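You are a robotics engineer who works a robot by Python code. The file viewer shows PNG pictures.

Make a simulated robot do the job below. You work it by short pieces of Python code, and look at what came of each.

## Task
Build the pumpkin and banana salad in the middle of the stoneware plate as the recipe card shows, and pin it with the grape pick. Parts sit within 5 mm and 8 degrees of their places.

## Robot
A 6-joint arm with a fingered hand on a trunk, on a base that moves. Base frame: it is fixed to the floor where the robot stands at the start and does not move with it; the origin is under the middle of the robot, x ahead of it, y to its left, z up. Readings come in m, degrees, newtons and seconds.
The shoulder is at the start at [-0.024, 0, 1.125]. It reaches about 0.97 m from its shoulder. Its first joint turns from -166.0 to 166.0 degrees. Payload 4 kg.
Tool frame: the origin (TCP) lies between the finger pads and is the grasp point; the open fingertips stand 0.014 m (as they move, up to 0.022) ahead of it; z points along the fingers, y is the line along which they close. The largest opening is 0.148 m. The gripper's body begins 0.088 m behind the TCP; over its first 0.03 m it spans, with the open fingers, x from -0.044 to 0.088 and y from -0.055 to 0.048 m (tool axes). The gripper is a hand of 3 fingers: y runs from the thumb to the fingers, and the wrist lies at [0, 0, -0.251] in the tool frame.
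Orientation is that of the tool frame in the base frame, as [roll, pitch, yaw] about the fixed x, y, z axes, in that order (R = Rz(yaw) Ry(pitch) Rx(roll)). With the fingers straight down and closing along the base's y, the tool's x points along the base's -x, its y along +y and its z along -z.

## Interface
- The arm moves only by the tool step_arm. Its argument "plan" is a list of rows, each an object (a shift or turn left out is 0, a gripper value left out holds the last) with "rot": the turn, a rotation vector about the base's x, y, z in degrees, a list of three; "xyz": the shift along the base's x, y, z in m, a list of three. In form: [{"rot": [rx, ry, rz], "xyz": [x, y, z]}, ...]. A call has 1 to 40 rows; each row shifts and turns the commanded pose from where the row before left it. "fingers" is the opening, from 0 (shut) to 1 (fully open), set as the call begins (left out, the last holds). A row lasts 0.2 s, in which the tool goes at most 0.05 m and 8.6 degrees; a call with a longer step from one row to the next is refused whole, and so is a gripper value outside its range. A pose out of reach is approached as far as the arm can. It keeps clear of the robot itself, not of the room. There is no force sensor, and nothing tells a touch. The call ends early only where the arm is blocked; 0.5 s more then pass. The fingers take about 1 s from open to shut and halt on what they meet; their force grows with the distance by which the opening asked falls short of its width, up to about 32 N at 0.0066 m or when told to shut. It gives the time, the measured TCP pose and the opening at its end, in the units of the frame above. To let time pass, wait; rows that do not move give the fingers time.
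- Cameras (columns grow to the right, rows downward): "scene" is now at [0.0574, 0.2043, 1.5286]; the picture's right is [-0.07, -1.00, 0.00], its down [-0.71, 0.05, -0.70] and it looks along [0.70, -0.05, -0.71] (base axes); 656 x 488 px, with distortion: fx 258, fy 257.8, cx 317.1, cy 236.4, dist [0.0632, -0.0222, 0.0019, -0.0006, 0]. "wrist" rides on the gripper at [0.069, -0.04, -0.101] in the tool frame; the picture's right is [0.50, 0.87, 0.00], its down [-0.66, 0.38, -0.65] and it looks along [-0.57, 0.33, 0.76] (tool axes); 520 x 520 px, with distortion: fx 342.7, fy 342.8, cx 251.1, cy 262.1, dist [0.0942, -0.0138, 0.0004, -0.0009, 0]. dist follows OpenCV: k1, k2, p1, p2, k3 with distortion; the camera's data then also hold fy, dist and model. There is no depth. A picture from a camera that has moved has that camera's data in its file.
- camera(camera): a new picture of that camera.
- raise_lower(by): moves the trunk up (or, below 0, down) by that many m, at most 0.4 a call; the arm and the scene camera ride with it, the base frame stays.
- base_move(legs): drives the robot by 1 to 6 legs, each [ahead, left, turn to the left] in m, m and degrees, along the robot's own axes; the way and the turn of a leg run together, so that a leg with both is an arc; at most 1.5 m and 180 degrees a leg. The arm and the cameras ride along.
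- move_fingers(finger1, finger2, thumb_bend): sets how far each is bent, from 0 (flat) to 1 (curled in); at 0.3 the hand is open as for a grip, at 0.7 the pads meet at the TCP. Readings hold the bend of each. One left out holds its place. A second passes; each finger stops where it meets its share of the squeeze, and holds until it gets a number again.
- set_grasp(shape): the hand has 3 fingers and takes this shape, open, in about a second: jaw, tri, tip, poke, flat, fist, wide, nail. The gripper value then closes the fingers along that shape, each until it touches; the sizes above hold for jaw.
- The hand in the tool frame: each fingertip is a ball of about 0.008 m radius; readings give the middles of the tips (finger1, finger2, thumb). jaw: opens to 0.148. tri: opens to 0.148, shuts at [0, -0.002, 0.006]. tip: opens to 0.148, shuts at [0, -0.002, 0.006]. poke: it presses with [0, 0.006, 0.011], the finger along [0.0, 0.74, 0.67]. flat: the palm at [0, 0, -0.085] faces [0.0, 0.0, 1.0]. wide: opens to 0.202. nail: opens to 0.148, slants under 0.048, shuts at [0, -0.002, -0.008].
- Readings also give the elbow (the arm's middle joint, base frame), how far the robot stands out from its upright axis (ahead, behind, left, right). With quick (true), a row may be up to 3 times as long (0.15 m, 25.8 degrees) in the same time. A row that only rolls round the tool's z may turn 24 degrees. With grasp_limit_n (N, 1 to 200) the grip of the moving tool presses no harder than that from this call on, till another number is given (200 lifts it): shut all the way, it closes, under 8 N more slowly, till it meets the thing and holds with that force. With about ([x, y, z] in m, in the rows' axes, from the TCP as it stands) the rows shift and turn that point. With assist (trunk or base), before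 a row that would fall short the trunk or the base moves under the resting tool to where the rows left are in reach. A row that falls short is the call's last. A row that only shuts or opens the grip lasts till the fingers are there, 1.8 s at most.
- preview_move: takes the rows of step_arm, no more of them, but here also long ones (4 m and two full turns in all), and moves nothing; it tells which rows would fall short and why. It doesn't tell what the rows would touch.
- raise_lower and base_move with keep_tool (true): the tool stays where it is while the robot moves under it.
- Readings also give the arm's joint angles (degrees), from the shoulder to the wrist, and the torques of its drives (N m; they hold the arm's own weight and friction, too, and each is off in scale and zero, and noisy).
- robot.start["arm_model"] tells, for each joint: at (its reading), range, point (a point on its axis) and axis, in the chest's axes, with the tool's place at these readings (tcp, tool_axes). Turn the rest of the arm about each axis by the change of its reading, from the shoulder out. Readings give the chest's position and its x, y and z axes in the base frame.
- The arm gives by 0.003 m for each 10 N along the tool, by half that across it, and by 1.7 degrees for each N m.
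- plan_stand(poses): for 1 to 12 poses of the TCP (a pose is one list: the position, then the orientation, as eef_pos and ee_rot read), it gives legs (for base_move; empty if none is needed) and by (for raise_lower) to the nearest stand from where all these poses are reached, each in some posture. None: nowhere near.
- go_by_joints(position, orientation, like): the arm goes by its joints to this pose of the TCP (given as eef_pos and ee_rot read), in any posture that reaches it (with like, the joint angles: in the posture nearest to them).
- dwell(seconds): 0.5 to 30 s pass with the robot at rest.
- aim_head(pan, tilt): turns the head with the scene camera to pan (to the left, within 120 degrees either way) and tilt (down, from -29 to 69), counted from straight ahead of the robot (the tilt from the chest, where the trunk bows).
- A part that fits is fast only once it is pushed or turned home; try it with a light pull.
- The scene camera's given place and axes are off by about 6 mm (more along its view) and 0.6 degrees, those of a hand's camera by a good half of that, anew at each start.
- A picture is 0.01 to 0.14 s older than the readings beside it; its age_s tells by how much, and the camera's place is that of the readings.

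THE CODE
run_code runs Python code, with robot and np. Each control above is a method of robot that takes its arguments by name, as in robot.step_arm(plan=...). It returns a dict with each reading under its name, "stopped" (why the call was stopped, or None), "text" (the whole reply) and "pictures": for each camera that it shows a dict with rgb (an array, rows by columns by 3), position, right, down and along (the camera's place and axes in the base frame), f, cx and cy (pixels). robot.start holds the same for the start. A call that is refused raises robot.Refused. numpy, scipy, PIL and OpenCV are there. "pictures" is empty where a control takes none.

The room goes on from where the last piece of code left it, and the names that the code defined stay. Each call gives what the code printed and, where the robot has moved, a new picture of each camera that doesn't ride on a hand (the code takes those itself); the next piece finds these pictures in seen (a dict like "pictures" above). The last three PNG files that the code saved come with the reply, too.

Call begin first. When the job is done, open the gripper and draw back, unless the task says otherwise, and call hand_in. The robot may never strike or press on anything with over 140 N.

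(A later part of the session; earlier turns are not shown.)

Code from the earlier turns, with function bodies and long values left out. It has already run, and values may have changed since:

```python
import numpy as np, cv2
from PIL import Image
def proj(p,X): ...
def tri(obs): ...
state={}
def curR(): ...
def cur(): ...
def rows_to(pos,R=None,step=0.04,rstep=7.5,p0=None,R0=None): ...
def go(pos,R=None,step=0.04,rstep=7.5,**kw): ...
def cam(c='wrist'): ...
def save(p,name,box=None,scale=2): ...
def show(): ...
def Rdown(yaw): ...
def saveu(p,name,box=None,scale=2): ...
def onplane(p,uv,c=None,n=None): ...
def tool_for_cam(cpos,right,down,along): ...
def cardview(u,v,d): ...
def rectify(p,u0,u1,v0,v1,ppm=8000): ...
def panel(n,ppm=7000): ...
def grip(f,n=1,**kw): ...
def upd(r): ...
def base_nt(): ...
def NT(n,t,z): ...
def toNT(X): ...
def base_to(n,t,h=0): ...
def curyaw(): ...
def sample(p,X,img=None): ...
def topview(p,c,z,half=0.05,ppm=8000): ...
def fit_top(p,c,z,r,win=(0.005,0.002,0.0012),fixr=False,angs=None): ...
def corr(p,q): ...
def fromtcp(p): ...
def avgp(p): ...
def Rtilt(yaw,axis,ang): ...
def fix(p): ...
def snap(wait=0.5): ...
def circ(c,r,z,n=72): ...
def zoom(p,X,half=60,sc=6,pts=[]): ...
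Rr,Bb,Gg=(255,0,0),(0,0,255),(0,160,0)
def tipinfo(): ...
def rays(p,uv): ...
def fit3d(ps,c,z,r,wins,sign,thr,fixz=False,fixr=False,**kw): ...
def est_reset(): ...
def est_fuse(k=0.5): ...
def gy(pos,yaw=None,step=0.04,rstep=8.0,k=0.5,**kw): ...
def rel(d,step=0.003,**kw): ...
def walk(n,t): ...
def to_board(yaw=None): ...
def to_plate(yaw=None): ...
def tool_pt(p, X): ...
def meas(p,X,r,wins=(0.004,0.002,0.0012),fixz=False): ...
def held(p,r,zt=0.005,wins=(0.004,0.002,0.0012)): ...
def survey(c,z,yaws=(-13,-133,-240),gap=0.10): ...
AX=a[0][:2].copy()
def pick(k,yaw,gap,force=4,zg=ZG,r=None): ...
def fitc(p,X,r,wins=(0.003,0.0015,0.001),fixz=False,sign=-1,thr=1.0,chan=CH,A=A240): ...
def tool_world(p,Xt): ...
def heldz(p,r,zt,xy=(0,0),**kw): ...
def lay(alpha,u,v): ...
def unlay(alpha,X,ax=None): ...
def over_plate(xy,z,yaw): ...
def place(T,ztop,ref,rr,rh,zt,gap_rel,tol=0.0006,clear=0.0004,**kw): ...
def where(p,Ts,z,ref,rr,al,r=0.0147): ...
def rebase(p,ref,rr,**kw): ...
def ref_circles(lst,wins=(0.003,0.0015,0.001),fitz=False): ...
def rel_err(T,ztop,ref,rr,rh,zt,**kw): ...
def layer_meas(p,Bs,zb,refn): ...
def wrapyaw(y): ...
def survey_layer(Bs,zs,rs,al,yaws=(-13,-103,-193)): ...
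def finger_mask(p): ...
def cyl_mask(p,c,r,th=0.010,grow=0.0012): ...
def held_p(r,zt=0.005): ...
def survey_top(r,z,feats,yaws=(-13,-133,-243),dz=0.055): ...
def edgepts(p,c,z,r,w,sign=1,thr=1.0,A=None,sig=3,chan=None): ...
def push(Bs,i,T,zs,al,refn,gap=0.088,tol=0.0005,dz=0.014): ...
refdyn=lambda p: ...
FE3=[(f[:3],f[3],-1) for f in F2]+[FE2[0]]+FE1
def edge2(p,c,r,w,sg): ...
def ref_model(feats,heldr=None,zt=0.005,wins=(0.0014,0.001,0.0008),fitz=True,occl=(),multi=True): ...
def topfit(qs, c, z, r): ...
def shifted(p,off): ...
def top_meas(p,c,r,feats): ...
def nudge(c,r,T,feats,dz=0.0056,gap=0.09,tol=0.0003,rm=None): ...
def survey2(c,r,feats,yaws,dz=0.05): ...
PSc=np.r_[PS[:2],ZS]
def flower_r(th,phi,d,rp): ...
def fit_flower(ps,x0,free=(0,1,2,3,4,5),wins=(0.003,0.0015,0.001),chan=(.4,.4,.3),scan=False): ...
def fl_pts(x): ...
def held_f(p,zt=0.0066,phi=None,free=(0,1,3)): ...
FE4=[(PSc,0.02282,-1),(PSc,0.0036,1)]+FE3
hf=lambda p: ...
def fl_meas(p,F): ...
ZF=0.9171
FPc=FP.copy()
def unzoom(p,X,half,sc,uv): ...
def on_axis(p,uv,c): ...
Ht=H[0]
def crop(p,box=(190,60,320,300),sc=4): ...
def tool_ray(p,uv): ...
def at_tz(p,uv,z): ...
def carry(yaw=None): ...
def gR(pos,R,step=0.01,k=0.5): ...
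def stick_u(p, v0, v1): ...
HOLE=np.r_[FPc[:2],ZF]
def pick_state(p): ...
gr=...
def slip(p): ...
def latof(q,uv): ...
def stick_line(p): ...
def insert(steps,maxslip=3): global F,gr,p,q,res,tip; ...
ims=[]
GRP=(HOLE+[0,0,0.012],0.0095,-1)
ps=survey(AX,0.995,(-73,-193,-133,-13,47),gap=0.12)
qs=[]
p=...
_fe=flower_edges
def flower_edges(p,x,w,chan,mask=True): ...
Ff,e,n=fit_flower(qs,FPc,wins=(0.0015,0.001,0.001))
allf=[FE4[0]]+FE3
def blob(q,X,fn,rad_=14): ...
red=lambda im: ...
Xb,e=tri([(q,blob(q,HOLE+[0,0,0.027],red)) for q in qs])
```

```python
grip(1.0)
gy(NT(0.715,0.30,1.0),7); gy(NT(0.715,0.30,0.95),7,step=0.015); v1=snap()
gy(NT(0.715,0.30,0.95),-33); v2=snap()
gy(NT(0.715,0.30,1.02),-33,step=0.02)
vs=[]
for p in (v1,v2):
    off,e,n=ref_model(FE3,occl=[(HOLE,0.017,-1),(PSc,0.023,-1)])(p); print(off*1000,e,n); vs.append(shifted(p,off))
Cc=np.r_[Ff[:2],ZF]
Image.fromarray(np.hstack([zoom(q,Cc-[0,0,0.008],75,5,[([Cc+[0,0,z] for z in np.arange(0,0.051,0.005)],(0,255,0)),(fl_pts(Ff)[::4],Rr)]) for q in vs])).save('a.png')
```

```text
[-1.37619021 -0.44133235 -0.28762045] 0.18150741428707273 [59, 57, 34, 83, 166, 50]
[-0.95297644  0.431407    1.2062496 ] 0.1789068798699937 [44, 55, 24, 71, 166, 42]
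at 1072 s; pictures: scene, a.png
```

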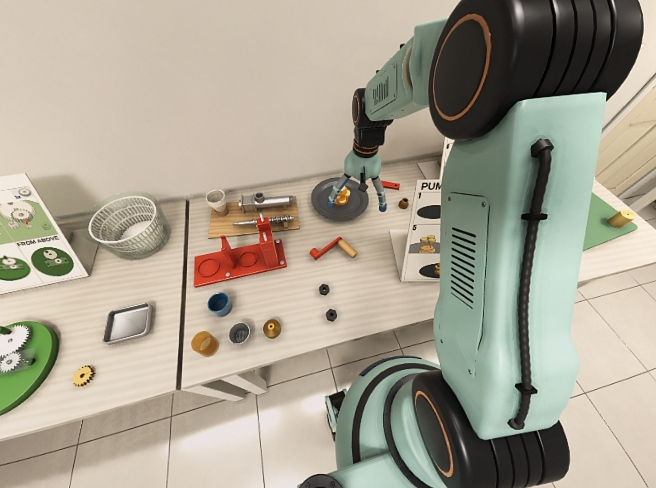

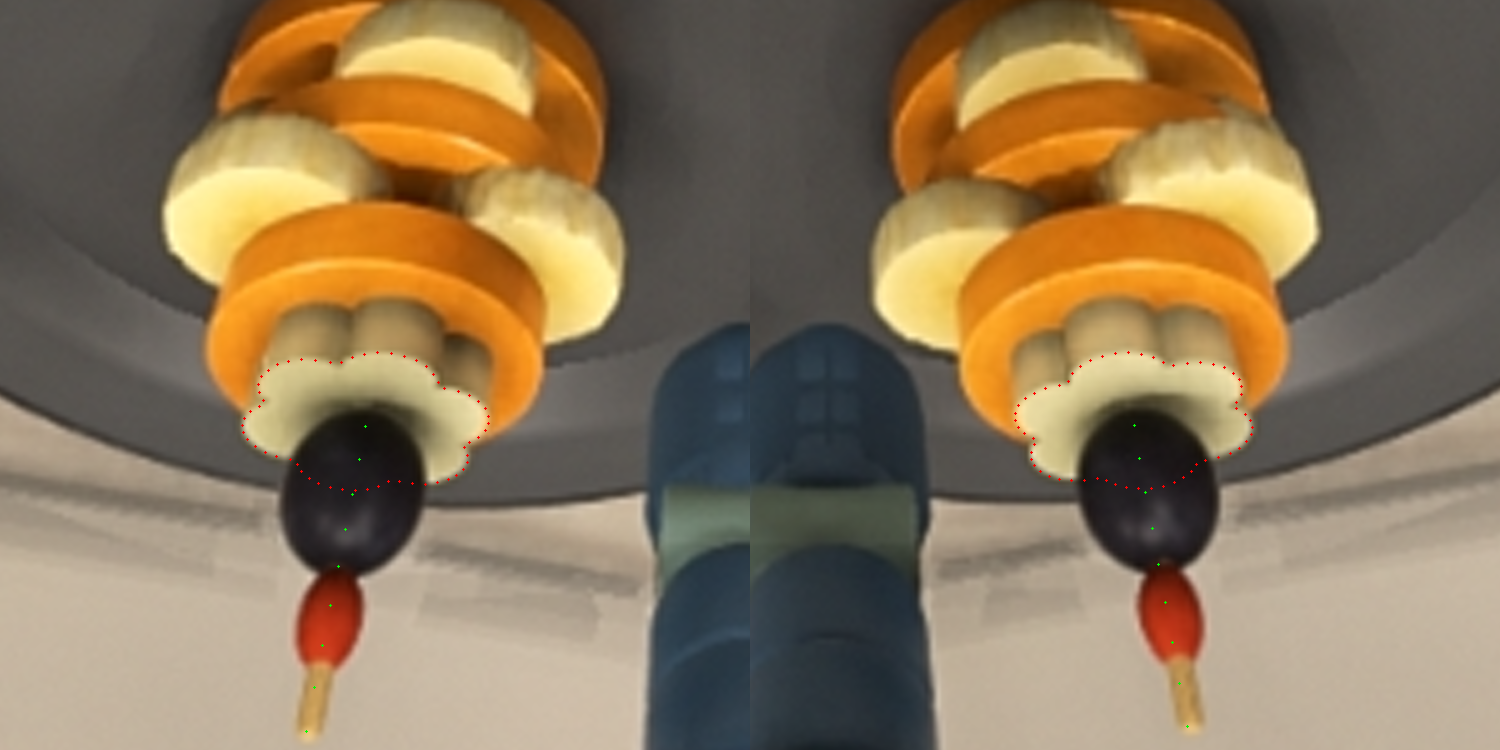

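```python
gy(NT(0.70,0.33,1.15),-13,step=0.03); gy(NT(0.62,0.32,1.25),-13)
walk(0.08,0.35)
upd(robot.dwell(seconds=5))
pf=snap(); sf=cam('scene'); show()
a_=cv2.rotate(zoom(pf,HOLE-[0,0,0.02],60,6),cv2.ROTATE_180)
Image.fromarray(a_).save('a.png')
save(sf,'b.png')
for n,X_ in dict(cardBL=[0.4037,0.3533,0.853],cardTR=[0.576,-0.054,1.113],holder=Ht[:3]).items(): print(n,proj(sf,X_).round(0))
```

```text
base [ 0.081  0.347 -0.17 ]
[0.3816, 0.4528, 1.2494] [-179.8, -0.3, 166.9] 0.1469 [4.2, 3.1, 0.0, 95.1, 0.2, 78.1, -64.1] 1081.9
cardBL [[384. 250.]]
cardTR [[555. 148.]]
holder [[594. 186.]]
at 1082 s; pictures: scene, a.png, b.png
```

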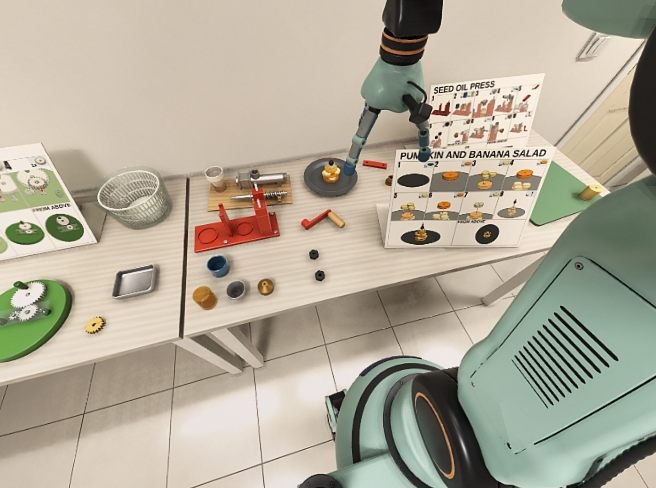

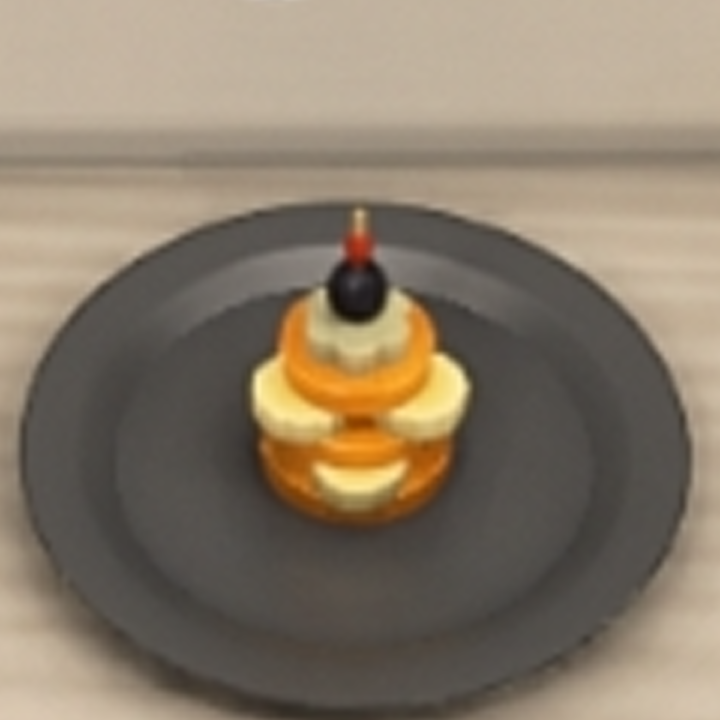

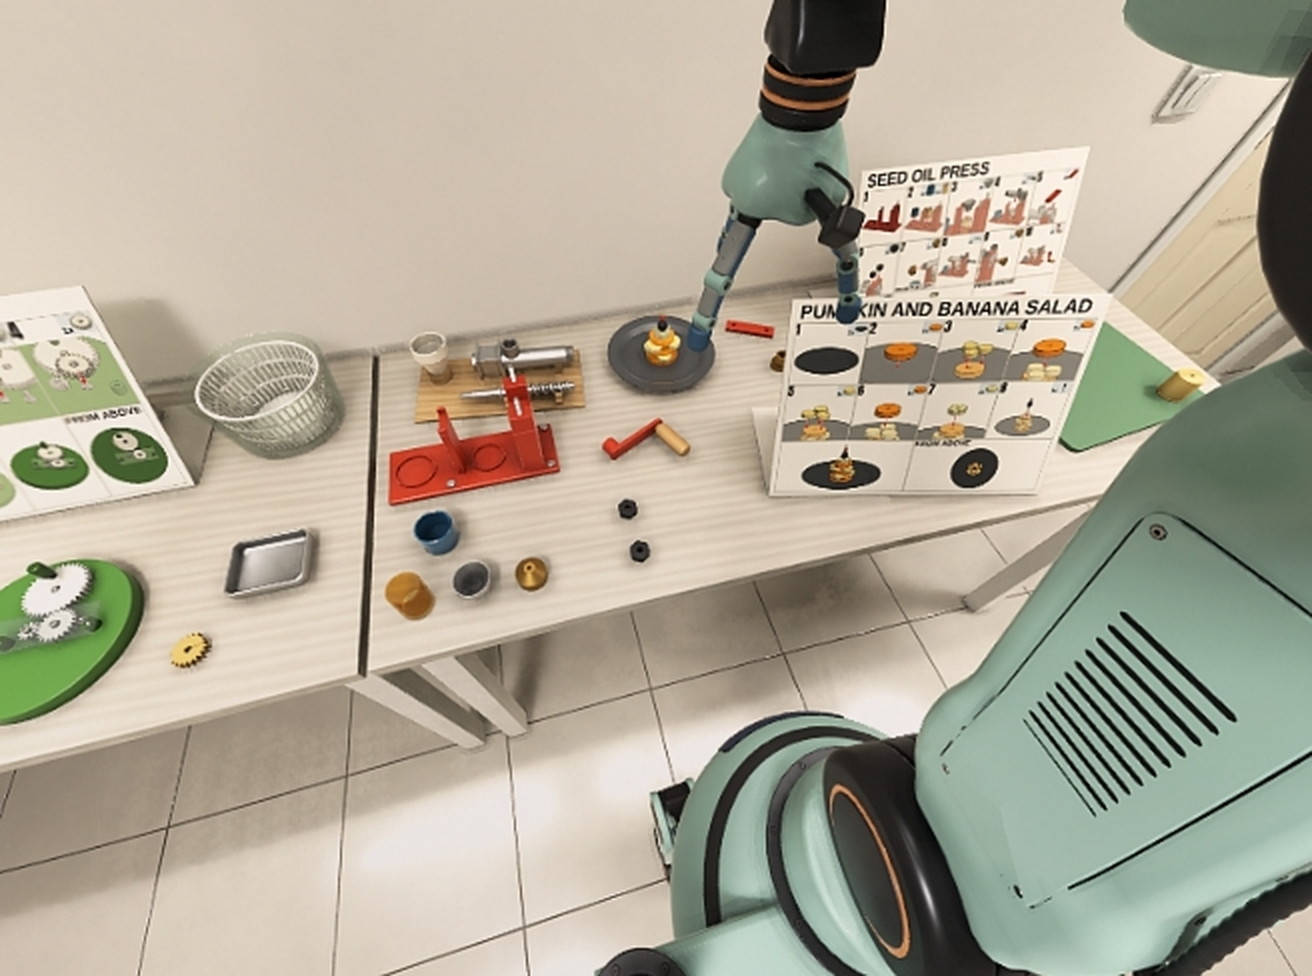

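Request:
hand_in()

```text
Handed in.
```

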